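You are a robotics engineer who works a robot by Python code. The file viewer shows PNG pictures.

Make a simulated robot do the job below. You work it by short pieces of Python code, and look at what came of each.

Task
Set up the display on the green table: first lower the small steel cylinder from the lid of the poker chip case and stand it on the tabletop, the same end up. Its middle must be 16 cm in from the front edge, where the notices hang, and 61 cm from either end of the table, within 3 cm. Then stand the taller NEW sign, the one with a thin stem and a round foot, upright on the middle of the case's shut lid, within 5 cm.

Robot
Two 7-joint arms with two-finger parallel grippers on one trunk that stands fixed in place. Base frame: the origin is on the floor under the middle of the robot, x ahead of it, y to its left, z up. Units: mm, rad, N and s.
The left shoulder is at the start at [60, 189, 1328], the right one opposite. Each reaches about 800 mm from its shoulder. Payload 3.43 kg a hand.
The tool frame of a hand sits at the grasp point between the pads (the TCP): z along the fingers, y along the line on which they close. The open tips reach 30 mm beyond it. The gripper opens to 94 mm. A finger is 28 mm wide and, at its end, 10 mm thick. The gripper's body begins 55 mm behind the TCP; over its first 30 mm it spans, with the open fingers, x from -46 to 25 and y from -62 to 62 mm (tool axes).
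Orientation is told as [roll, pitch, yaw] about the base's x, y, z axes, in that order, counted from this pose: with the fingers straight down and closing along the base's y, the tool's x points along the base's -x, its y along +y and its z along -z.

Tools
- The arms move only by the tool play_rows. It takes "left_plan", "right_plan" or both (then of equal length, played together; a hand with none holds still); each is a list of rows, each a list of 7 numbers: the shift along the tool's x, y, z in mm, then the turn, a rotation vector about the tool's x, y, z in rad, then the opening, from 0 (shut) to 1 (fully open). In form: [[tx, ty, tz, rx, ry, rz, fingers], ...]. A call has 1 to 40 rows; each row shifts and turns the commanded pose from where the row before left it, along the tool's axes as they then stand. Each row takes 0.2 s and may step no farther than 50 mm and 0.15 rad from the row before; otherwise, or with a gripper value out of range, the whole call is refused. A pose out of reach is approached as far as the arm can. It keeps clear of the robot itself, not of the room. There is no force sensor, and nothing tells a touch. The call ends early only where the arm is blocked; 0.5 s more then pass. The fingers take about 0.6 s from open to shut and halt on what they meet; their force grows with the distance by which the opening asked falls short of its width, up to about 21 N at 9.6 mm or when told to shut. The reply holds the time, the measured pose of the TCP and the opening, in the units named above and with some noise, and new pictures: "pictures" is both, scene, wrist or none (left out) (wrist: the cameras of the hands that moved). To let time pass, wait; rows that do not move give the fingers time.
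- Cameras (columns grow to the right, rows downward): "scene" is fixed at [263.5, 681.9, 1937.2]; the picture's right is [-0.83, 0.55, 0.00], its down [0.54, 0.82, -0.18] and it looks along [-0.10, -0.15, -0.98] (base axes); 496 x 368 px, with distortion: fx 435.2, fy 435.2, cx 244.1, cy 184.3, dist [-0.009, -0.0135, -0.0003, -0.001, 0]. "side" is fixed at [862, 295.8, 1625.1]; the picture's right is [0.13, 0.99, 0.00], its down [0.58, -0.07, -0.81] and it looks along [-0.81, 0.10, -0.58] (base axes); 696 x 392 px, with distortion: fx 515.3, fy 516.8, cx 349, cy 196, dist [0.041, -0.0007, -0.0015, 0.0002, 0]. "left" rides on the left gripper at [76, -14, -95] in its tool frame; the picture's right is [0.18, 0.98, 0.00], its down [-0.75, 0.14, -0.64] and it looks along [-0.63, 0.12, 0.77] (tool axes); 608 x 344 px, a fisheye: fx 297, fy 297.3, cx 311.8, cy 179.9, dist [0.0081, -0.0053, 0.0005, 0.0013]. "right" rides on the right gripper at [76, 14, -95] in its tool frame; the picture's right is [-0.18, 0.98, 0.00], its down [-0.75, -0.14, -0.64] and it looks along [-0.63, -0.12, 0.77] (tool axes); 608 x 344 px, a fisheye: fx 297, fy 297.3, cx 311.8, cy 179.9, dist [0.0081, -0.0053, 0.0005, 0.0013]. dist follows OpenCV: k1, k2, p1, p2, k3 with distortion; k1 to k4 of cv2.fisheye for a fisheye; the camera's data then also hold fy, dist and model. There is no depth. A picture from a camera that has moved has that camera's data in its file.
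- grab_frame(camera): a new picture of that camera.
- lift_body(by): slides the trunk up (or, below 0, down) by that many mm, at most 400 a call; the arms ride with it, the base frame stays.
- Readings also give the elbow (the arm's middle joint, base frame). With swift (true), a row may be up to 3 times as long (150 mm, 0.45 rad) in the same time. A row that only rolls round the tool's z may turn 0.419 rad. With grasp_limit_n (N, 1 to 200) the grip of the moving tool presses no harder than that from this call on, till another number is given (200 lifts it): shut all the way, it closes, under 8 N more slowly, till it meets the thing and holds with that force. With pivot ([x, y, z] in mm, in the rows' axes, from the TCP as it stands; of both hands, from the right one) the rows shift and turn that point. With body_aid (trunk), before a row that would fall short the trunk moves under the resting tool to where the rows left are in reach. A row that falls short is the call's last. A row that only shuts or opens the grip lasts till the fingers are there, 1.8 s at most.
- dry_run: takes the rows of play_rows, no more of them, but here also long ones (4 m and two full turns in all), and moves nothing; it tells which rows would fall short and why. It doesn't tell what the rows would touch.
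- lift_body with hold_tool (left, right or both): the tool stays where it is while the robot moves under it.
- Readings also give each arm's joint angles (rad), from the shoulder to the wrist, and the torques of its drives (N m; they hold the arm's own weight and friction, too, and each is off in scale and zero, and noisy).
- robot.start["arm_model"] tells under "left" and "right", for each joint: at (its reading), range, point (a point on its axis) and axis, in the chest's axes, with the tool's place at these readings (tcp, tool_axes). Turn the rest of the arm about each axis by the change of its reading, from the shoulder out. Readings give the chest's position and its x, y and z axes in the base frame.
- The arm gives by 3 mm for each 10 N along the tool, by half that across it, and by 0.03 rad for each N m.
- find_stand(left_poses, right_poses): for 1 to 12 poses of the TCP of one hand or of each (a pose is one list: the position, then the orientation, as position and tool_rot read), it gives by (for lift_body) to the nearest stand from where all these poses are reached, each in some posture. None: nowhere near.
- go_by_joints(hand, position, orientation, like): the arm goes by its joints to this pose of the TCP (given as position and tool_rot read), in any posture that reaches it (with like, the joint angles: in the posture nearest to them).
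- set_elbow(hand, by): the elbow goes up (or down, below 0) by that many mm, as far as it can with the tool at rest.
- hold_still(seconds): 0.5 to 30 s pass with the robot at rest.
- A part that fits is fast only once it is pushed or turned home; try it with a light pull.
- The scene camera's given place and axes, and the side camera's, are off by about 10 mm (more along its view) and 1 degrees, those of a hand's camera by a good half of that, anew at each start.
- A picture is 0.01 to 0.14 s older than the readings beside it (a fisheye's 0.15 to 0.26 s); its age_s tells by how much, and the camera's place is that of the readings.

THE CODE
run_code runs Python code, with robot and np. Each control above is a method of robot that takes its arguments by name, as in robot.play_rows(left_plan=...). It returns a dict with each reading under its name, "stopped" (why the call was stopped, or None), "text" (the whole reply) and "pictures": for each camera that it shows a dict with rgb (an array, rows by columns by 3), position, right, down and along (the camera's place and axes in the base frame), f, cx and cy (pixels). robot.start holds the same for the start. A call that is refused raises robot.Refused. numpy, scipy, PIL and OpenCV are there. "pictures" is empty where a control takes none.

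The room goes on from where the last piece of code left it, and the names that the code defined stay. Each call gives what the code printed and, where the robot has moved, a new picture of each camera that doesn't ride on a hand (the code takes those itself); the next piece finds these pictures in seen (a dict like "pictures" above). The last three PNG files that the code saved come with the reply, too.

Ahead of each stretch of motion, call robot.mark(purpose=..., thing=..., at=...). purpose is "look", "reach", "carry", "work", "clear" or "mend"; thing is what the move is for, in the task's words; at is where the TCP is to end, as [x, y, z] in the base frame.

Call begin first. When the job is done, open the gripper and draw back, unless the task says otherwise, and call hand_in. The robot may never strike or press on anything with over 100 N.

Request:
begin()

```text
The code runs in /workdir/runs/start0.
clock: 0.0
left_position: [68.2, 548.5, 1196.0]
left_tool_rot: [-0.001, 0.001, 0.0]
left_gripper_width: 94.1
left_joint angles: [1.55, 0.298, 0.281, 1.899, 0.0, 0.663, -1.55]
left_joint torques: [-0.13, -10.71, -7.18, -3.58, 0.07, -0.1, -0.07]
left_elbow: [61.0, 352.7, 1594.9]
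right_position: [348.1, 34.5, 1222.6]
right_tool_rot: [-0.002, 0.001, 0.0]
right_gripper_width: 93.8
right_joint angles: [-0.653, 0.169, 0.44, 1.745, 0.0, 0.787, 0.653]
right_joint torques: [-0.46, -10.54, -6.25, -4.48, 0.12, 0.04, 0.05]
right_elbow: [174.0, -99.1, 1593.5]
trunk travel left (down, up): [-900.0, 90.0]
chest position: [0.4, 2.7, 1327.6]
chest axes: [[1.0, 0.0, -0.0003], [0.0, 1.0, -0.0016], [0.0003, 0.0016, 1.0]]
at 0 s; pictures: scene, side
```

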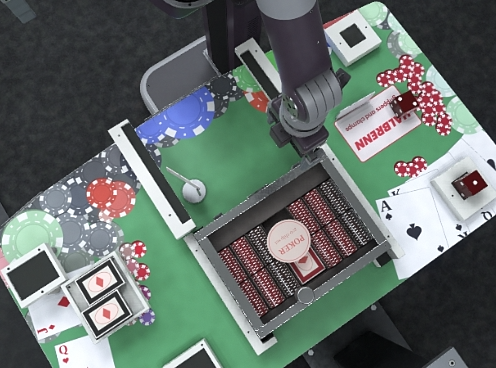

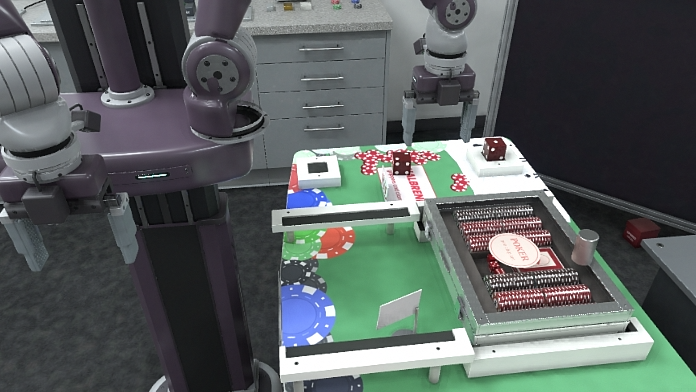

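```python
from PIL import Image
import cv2, json
print(robot.start.keys())
for k,v in robot.start['pictures'].items():
    print(k,{a:(b if a!='rgb' else b.shape) for a,b in v.items()})
def save(p,name,s=2,box=None):
    im=Image.fromarray(p['rgb'] if isinstance(p,dict) else p)
    if box: im=im.crop(box)
    im=im.resize((int(im.width*s),int(im.height*s)),Image.LANCZOS); im.save(name)
P0=robot.start['pictures']
save(P0['scene'],'scene.png',3); save(P0['side'],'side.png',2.4)
r=robot.grab_frame(camera='left'); print(r.keys()); L0=r['pictures']['left']
r=robot.grab_frame(camera='right'); R0=r['pictures']['right']
im=np.vstack([L0['rgb'],R0['rgb']]); save(im,'wr.png',2)
print(robot.start['arm_model'])
```

```text
dict_keys(['stopped', 'text', 'clock', 'left_position', 'left_tool_rot', 'left_gripper_width', 'left_joint angles', 'left_joint torques', 'left_elbow', 'right_position', 'right_tool_rot', 'right_gripper_width', 'right_joint angles', 'right_joint torques', 'right_elbow', 'trunk travel left (down, up)', 'chest position', 'chest axes', 'pictures', 'arm_model'])
scene {'position': array([ 263.5,  681.9, 1937.2]), 'right': array([-0.8336,  0.5524,  0.    ]), 'down': array([ 0.5433,  0.8198, -0.1813]), 'along': array([-0.1002, -0.1511, -0.9834]), 'f': 435.2, 'cx': 244.1, 'cy': 184.3, 'fy': 435.2, 'dist': array([-0.009 , -0.0135, -0.0003, -0.001 ,  0.    ]), 'model': 'radial', 'age_s': 0.108, 'rgb': (368, 496, 3)}
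right {'position': array([ 270.9,   49.2, 1318.3]), 'right': array([ 0.185 ,  0.9827, -0.001 ]), 'down': array([ 0.7534, -0.1412,  0.6422]), 'along': array([ 0.6311, -0.1195, -0.7665]), 'f': 297.0, 'cx': 311.8, 'cy': 179.9, 'fy': 297.3, 'dist': array([ 0.0081, -0.0053,  0.0005,  0.0013]), 'model': 'fisheye', 'age_s': 0.195, 'rgb': (344, 608, 3)}
left {'position': array([  -8.6,  533.4, 1291.7]), 'right': array([-0.1844,  0.9828, -0.0013]), 'down': array([0.7538, 0.1423, 0.6415]), 'along': array([ 0.6307,  0.1173, -0.7671]), 'f': 297.0, 'cx': 311.8, 'cy': 179.9, 'fy': 297.3, 'dist': array([ 0.0081, -0.0053,  0.0005,  0.0013]), 'model': 'fisheye', 'age_s': 0.211, 'rgb': (344, 608, 3)}
side {'position': array([ 862. ,  295.8, 1625.1]), 'right': array([0.1276, 0.9918, 0.    ]), 'down': array([ 0.5779, -0.0744, -0.8127]), 'along': array([-0.8061,  0.1037, -0.5827]), 'f': 515.3, 'cx': 349.0, 'cy': 196.0, 'fy': 516.8, 'dist': array([ 0.041 , -0.0007, -0.0015,  0.0002,  0.    ]), 'model': 'radial', 'age_s': 0.089, 'rgb': (392, 696, 3)}
dict_keys(['stopped', 'text', 'taken', 'pictures'])
{'left': {'at': [1.55003, 0.29828, 0.28047, 1.89892, -0.00017, 0.6634, -1.54985], 'range': [[-2.25147, 2.25147], [-0.31416, 2.70526], [-0.45379, 1.65806], [0.03491, 2.56563], [-2.86234, 2.86234], [-2.00713, 0.95993], [-3.00197, 3.00197]], 'point': [[59.7, 186.9, -99.3], [59.6, 186.7, 0.7], [60.6, 233.1, 152.5], [62.9, 348.8, 266.7], [64.6, 429.5, 220.0], [67.0, 543.0, 75.3], [67.1, 543.2, 5.3]], 'axis': [[-0.0003, -0.0016, 1.0], [-0.9998, 0.0208, -0.0002], [-0.9998, 0.0208, -0.0002], [-0.9998, 0.0208, -0.0002], [-0.0131, -0.6173, 0.7866], [-0.9998, 0.021, -0.0002], [-0.0002, -0.0022, 1.0]], 'slides': [False, False, False, False, False, False, False], 'tcp': [67.1, 543.5, -129.7], 'tool_axes': [[-1.0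, 0.0001, -0.0002], [0.0001, 1.0, 0.0022], [0.0002, 0.0022, -1.0]]}, 'right': {'at': [-0.65293, 0.16895, 0.44052, 1.74498, 0.00052, 0.78697, 0.65275], 'range': [[-2.25147, 2.25147], [-0.31416, 2.70526], [-0.45379, 1.65806], [0.03491, 2.56563], [-2.86234, 2.86234], [-2.00713, 0.95993], [-3.00197, 3.00197]], 'point': [[59.7, -190.8, -99.9], [59.6, -190.9, 0.1], [80.8, -175.0, 156.6], [175.5, -102.7, 267.1], [243.7, -50.5, 230.7], [347.2, 28.9, 101.0], [347.2, 29.0, 31.0]], 'axis': [[0.0003, 0.0016, -1.0], [-0.6076, 0.7943, 0.0011], [-0.6076, 0.7943, 0.0011], [-0.6076, 0.7943, 0.0011], [0.5629, 0.4315, -0.705], [-0.6073, 0.7945, 0.0014], [0.0003, 0.002, -1.0]], 'slides': [False, False, False, False, False, False, False], 'tcp': [347.3, 29.3, -104.0], 'tool_axes': [[-1.0, 0.0, -0.0003], [0.0, 1.0, 0.002], [0.0003, 0.002, -1.0]]}}
at 0 s; pictures: scene.png, side.png, wr.png
```

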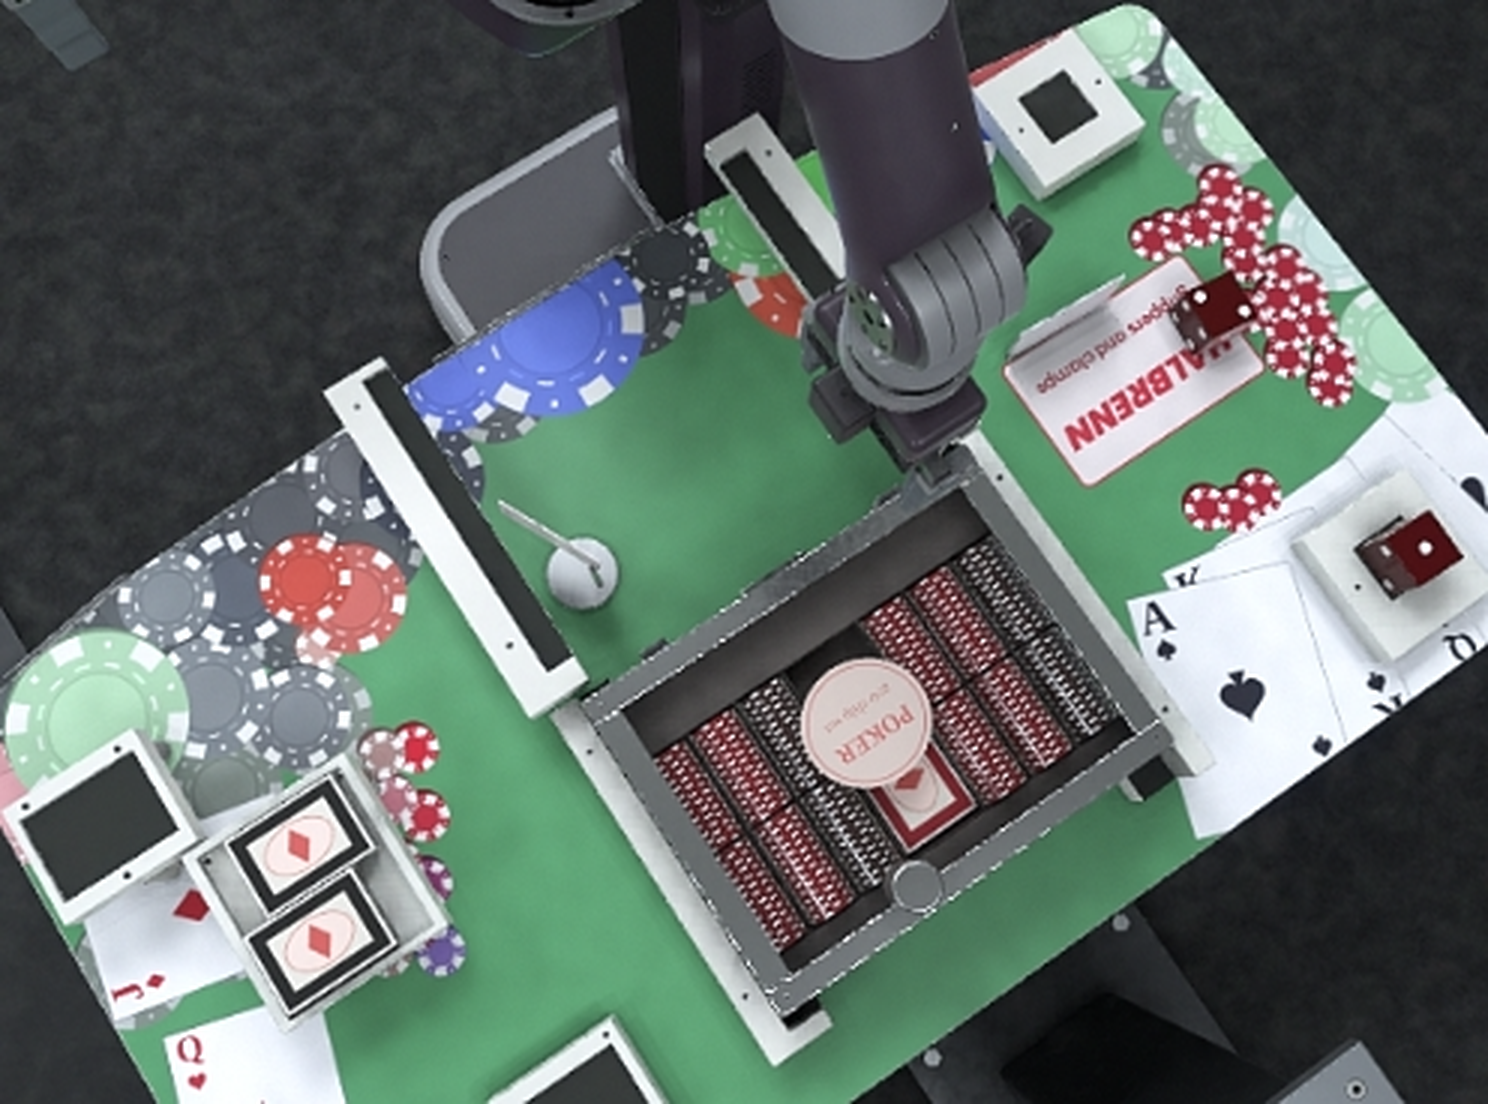

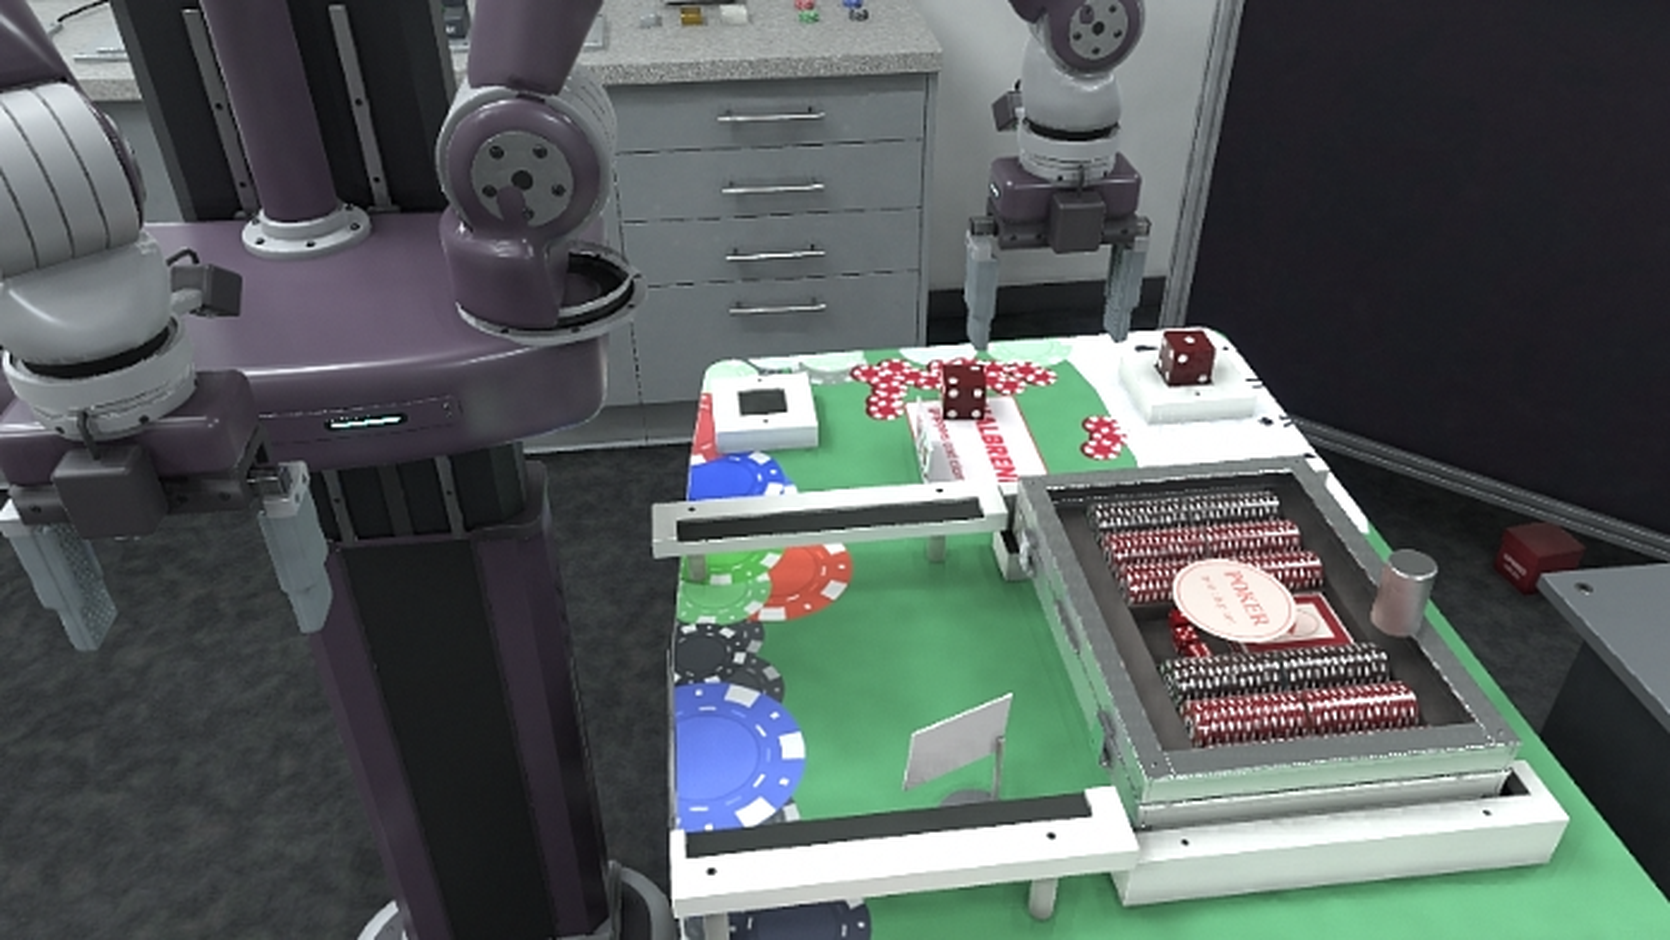

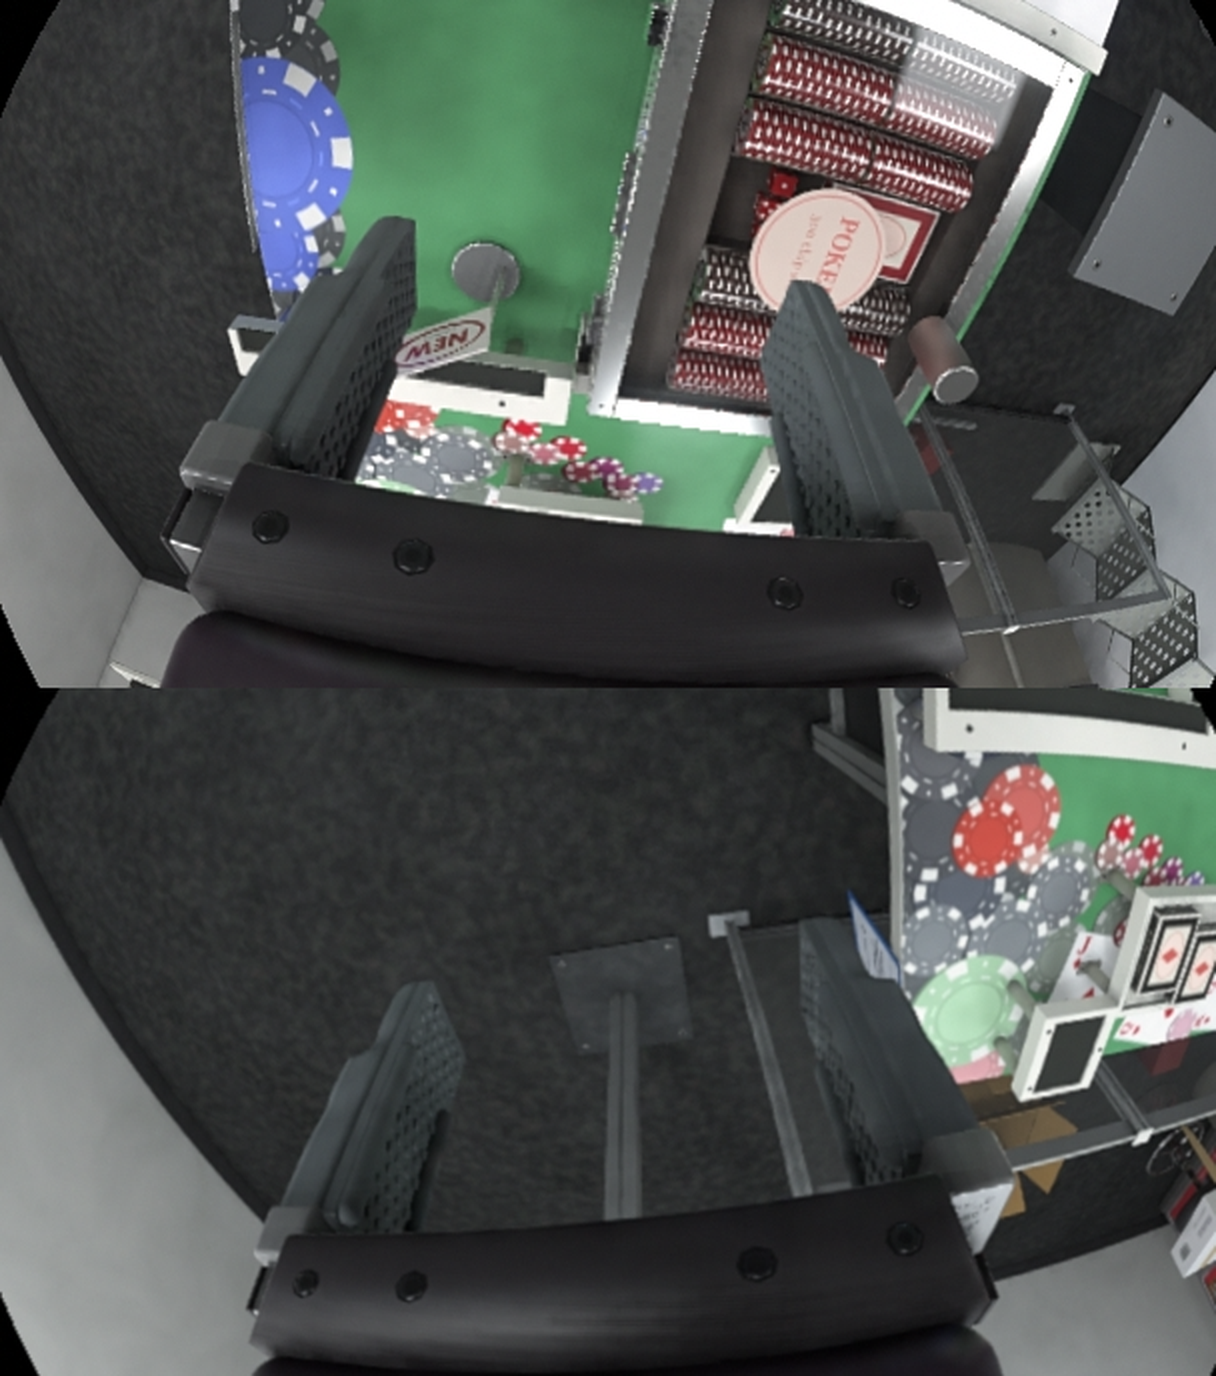

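```python
from scipy.spatial.transform import Rotation as Rot
from scipy.optimize import least_squares
from PIL import ImageDraw
def camR(c):
    M=np.array([c['right'],c['down'],c['along']],float)
    u,s,vt=np.linalg.svd(M); return u@vt
def proj(c,X):
    X=np.atleast_2d(np.array(X,float)); Y=(X-c['position'])@camR(c).T
    d=c['dist']
    if c['model']=='fisheye':
        r=np.hypot(Y[:,0],Y[:,1]); th=np.arctan2(r,Y[:,2])
        td=th*(1+d[0]*th**2+d[1]*th**4+d[2]*th**6+d[3]*th**8)
        x=Y[:,0]/np.maximum(r,1e-9)*td; y=Y[:,1]/np.maximum(r,1e-9)*td
    else:
        a=Y[:,0]/Y[:,2]; b=Y[:,1]/Y[:,2]; r2=a*a+b*b
        k=1+d[0]*r2+d[1]*r2**2+d[4]*r2**3
        x=a*k+2*d[2]*a*b+d[3]*(r2+2*a*a); y=b*k+d[2]*(r2+2*b*b)+2*d[3]*a*b
    return np.c_[c['f']*x+c['cx'],c['fy']*y+c['cy']]
def ray(c,uv):
    x=(uv[0]-c['cx'])/c['f']; y=(uv[1]-c['cy'])/c['fy']; d=c['dist']
    if c['model']=='fisheye':
        td=np.hypot(x,y); th=td
        for i in range(20): th=td/(1+d[0]*th**2+d[1]*th**4+d[2]*th**6+d[3]*th**8)
        v=np.array([x/td*np.sin(th),y/td*np.sin(th),np.cos(th)])
    else:
        p=cv2.undistortPoints(np.array([[[x,y]]],float),np.eye(3),np.array(d,float))[0,0]
        v=np.array([p[0],p[1],1]); v/=np.linalg.norm(v)
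    return camR(c).T@v
def onz(c,uv,z):
    v=ray(c,uv); return c['position']+v*(z-c['position'][2])/v[2]
def tri(obs):
    A=np.zeros((3,3)); b=np.zeros(3)
    for c,uv in obs:
        v=ray(c,uv); M=np.eye(3)-np.outer(v,v); A+=M; b+=M@c['position']
    X=np.linalg.solve(A,b)
    return X,[np.round(proj(c,X)[0]-uv,1) for c,uv in obs]
def zoom(p,box,s,name=None,grid=10,pts=None):
    rgb=p['rgb'] if isinstance(p,dict) else p
    im=Image.fromarray(rgb).crop(box); im=im.resize((int(im.width*s),int(im.height*s)),Image.BICUBIC)
    dr=ImageDraw.Draw(im)
    if grid:
      for u in range((box[0]//grid+1)*grid,box[2],grid):
        x=(u-box[0]+.5)*s; dr.line([x,0,x,7],fill=(255,255,0)); dr.line([x,im.height-7,x,im.height],fill=(255,255,0))
        if u%(2*grid)==0: dr.text((x-8,8),str(u),fill=(255,255,0))
      for v in range((box[1]//grid+1)*grid,box[3],grid):
        y=(v-box[1]+.5)*s; dr.line([0,y,7,y],fill=(255,255,0)); dr.line([im.width-7,y,im.width,y],fill=(255,255,0))
        if v%(2*grid)==0: dr.text((9,y-5),str(v),fill=(255,255,0))
    if pts is not None:
        for q in pts:
            x=(q[0]-box[0]+.5)*s; y=(q[1]-box[1]+.5)*s
            dr.line([x-4,y,x+4,y],fill=(255,0,255)); dr.line([x,y-4,x,y+4],fill=(255,0,255))
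    if name: im.save(name)
    return im
def avgframes(cam,n=8):
    fs=[robot.grab_frame(camera=cam)['pictures'][cam] for i in range(n)]
    p=dict(fs[-1]); p['rgb']=np.mean([f['rgb'].astype(float) for f in fs],0).round().astype(np.uint8)
    p['position']=np.mean([f['position'] for f in fs],0)
    for k in ['right','down','along']: p[k]=np.mean([f[k] for f in fs],0)
    return p
SC=avgframes('scene'); SD=avgframes('side'); L0=avgframes('left'); R0=avgframes('right')
zoom(SC,(90,100,330,368),5,'a.png'); zoom(SD,(270,180,696,392),4,'b.png'); zoom(L0,(100,0,608,280),3,'c.png')
```

```text
at 0 s; pictures: a.png, b.png, c.png
```

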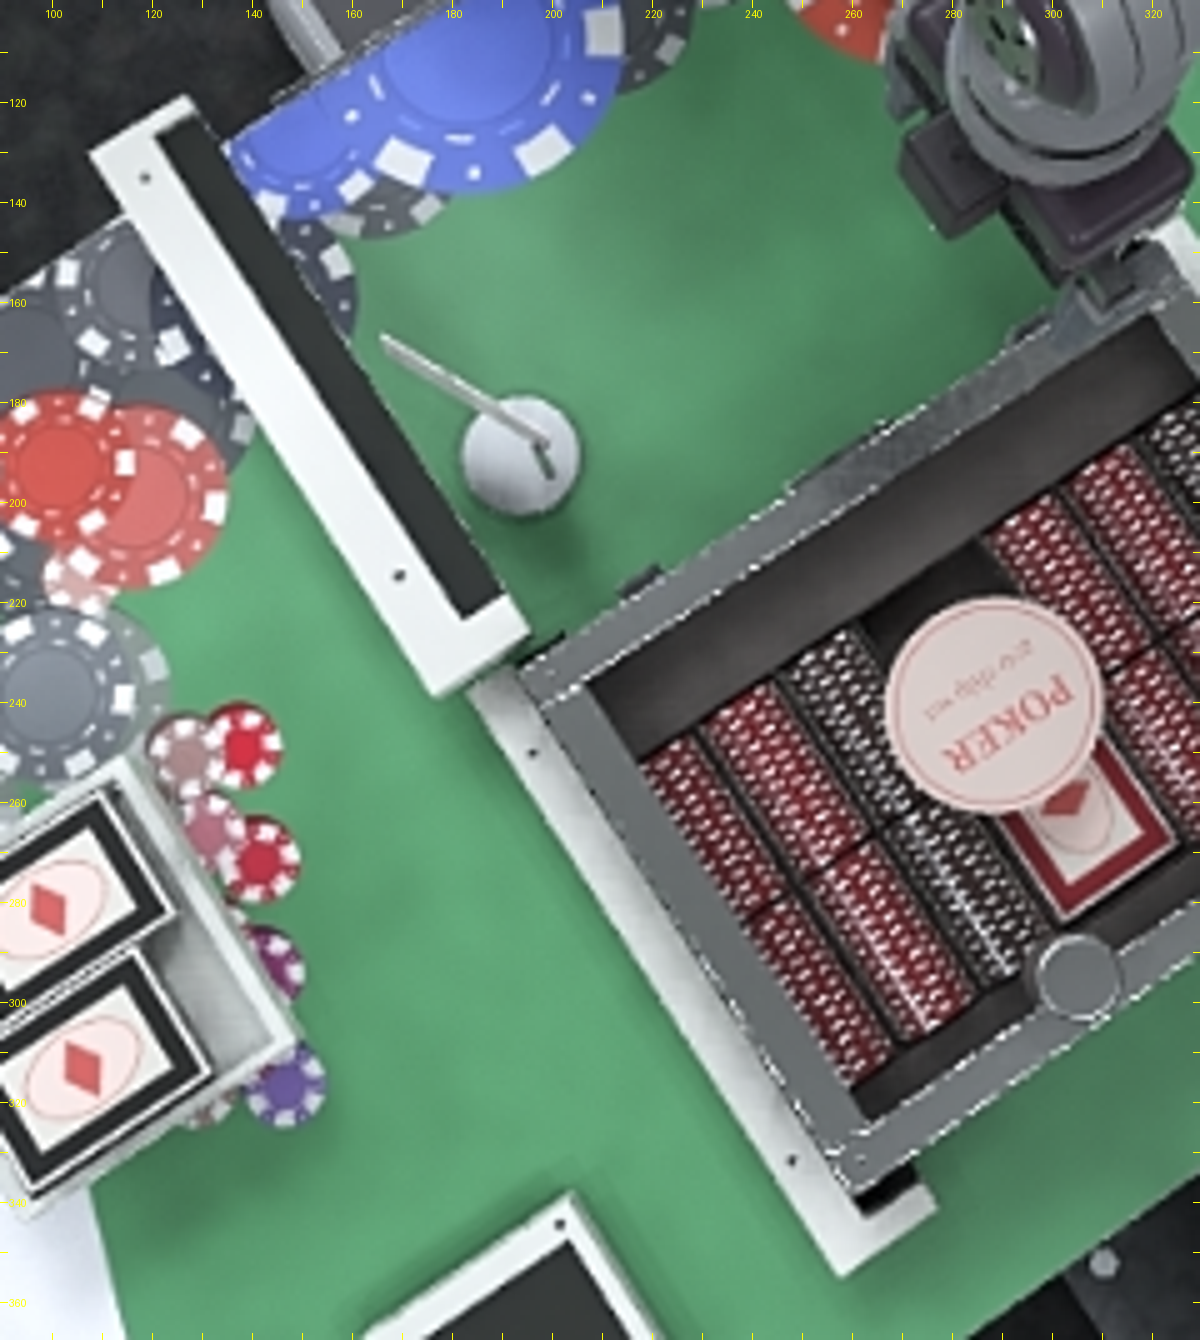

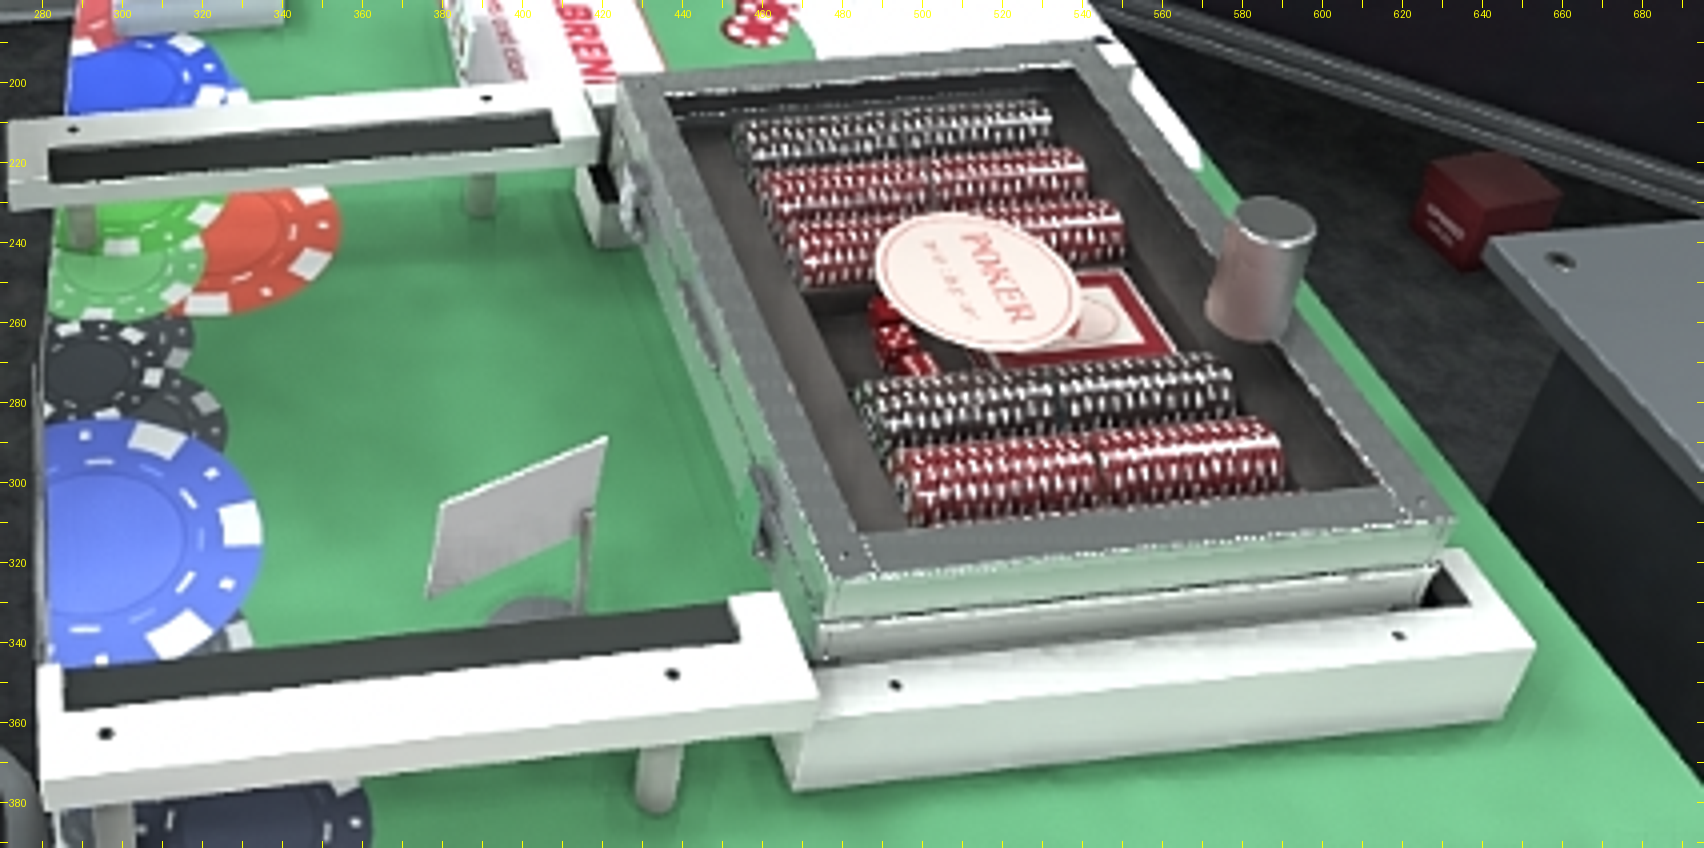

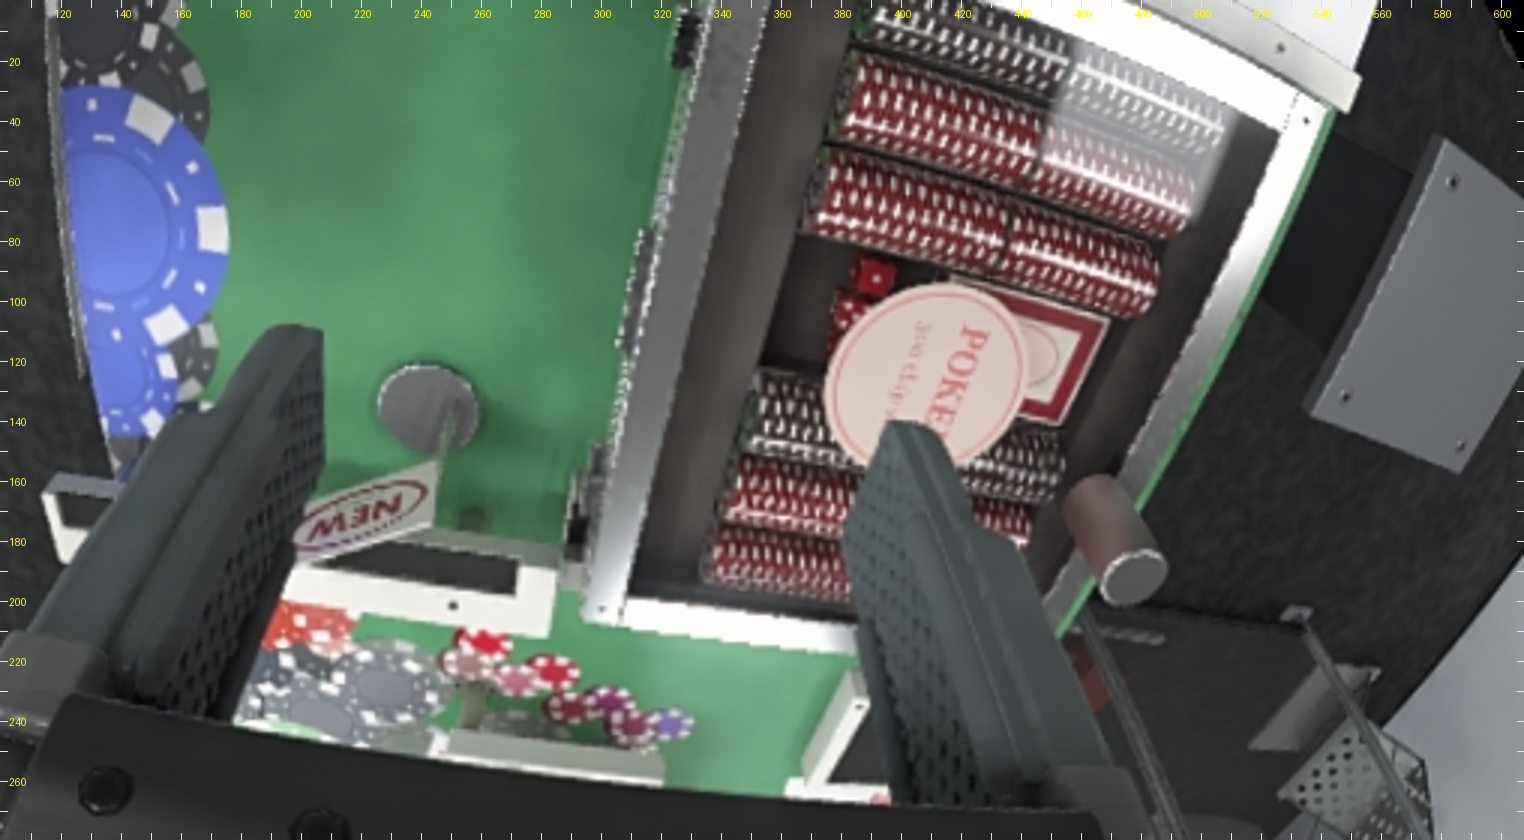

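```python
zoom(SC,(240,0,496,290),4.5,'a.png'); zoom(SD,(260,0,600,260),4.5,'b.png'); zoom(R0,(380,0,608,260),5,'c.png')
```

```text
at 0 s; pictures: a.png, b.png, c.png
```

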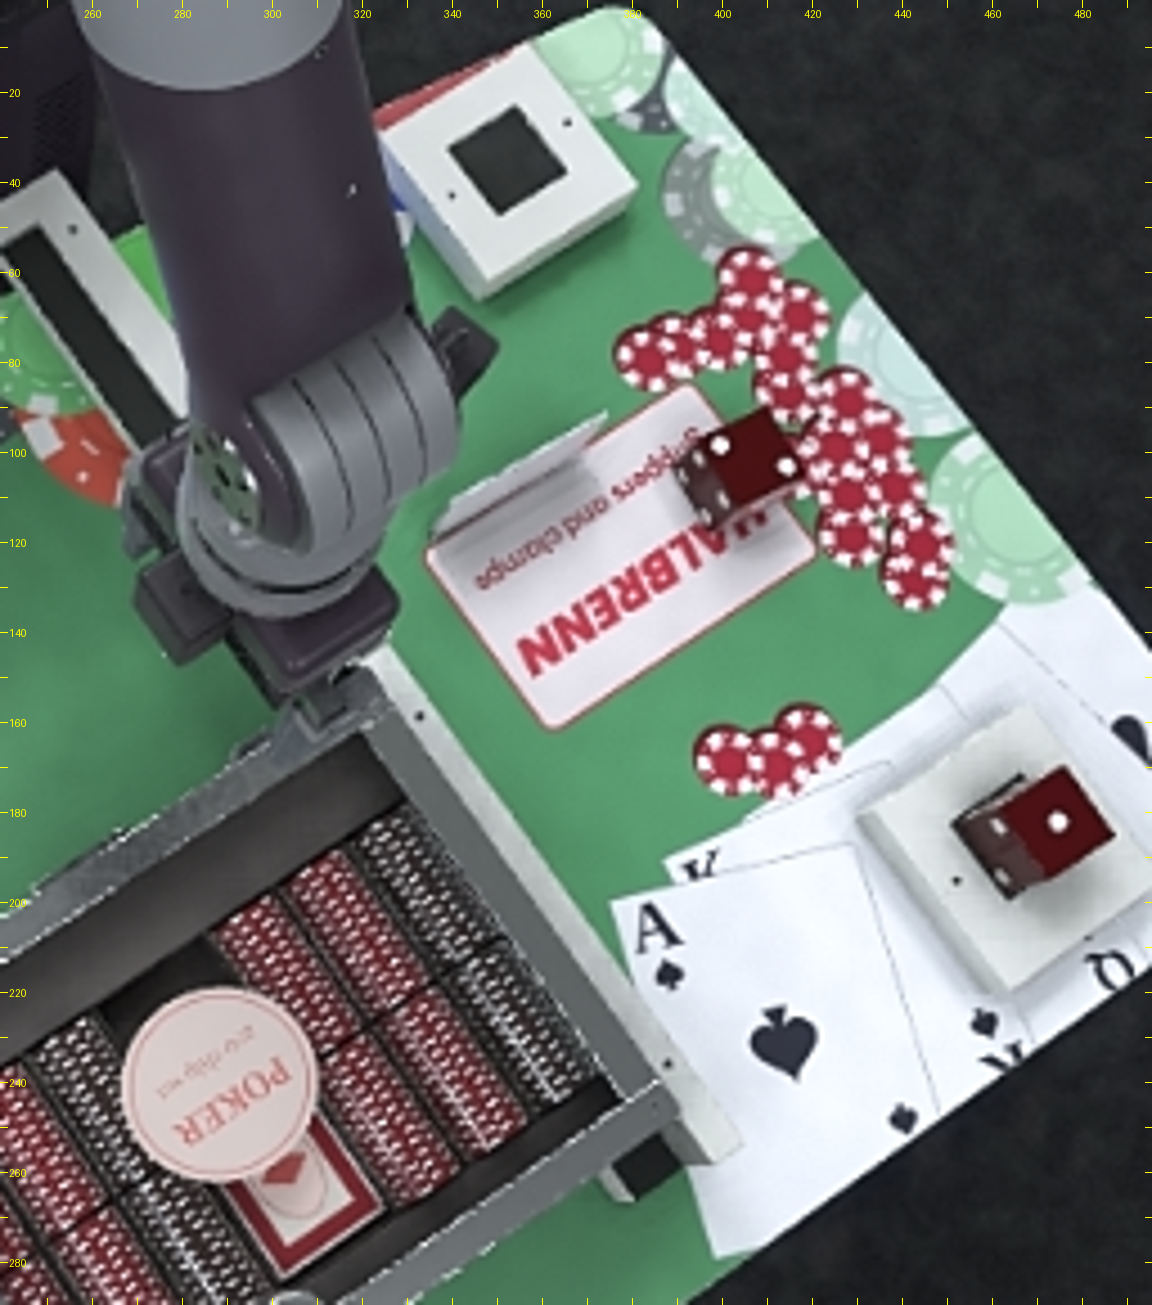

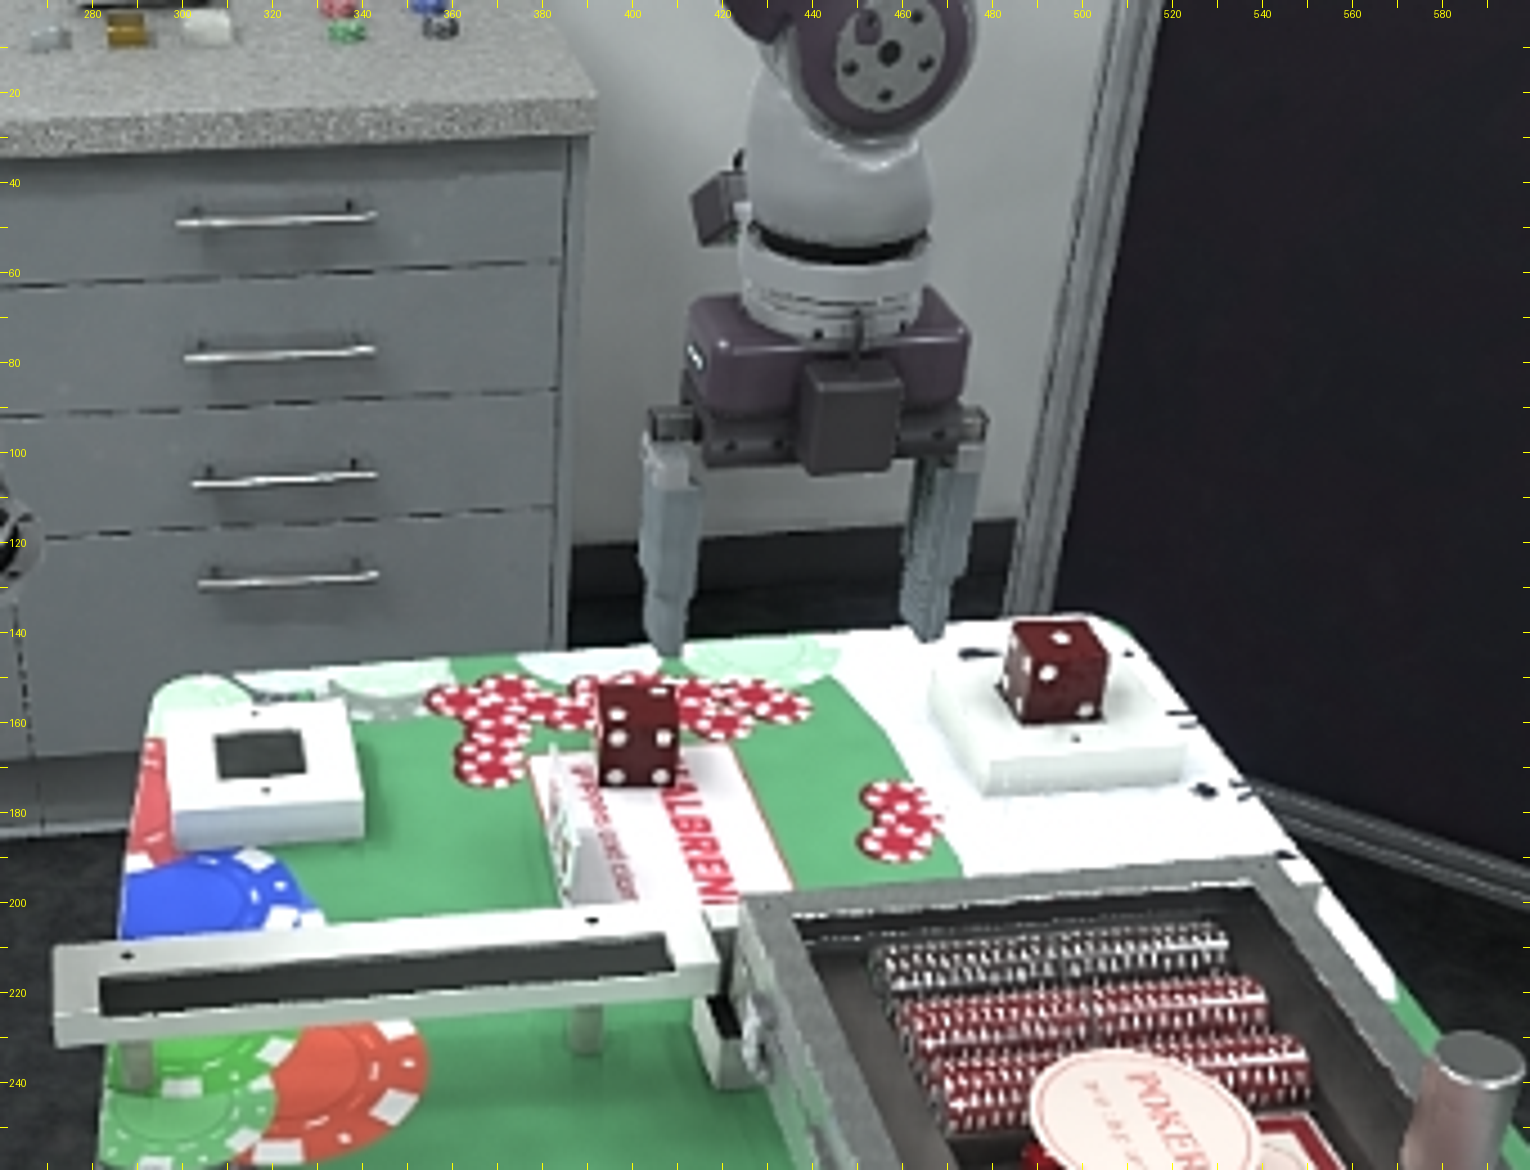

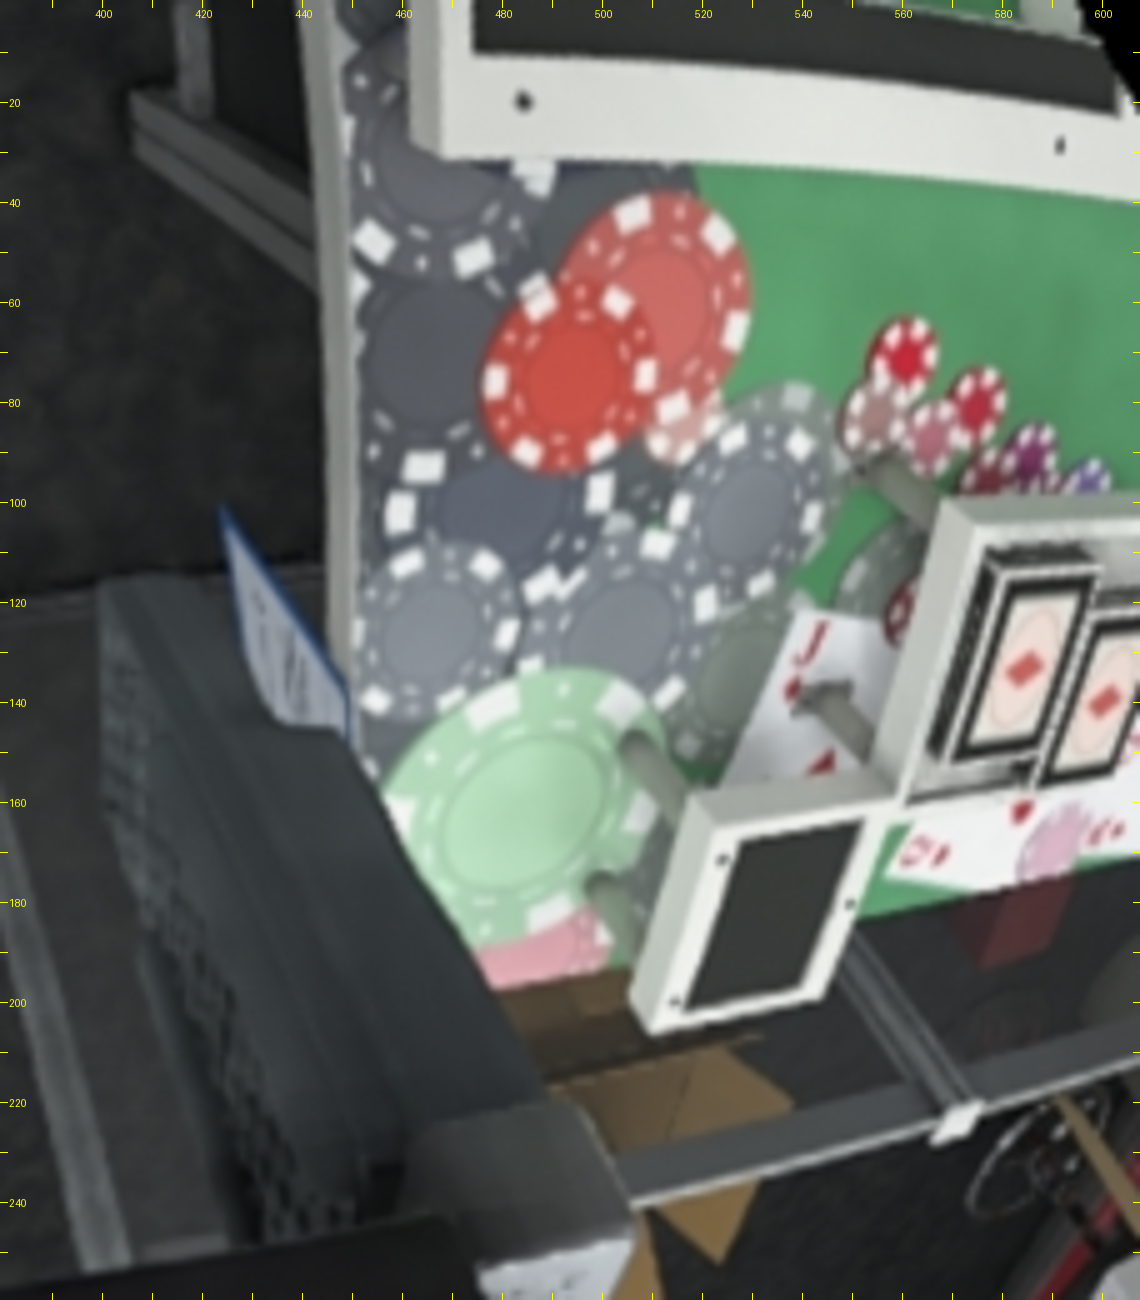

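```python
zoom(SC,(0,140,200,368),5.5,'a.png'); zoom(SD,(0,130,200,300),6,'b.png'); zoom(SC,(0,0,100,60),8,'c.png')
```

```text
at 0 s; pictures: a.png, b.png, c.png
```

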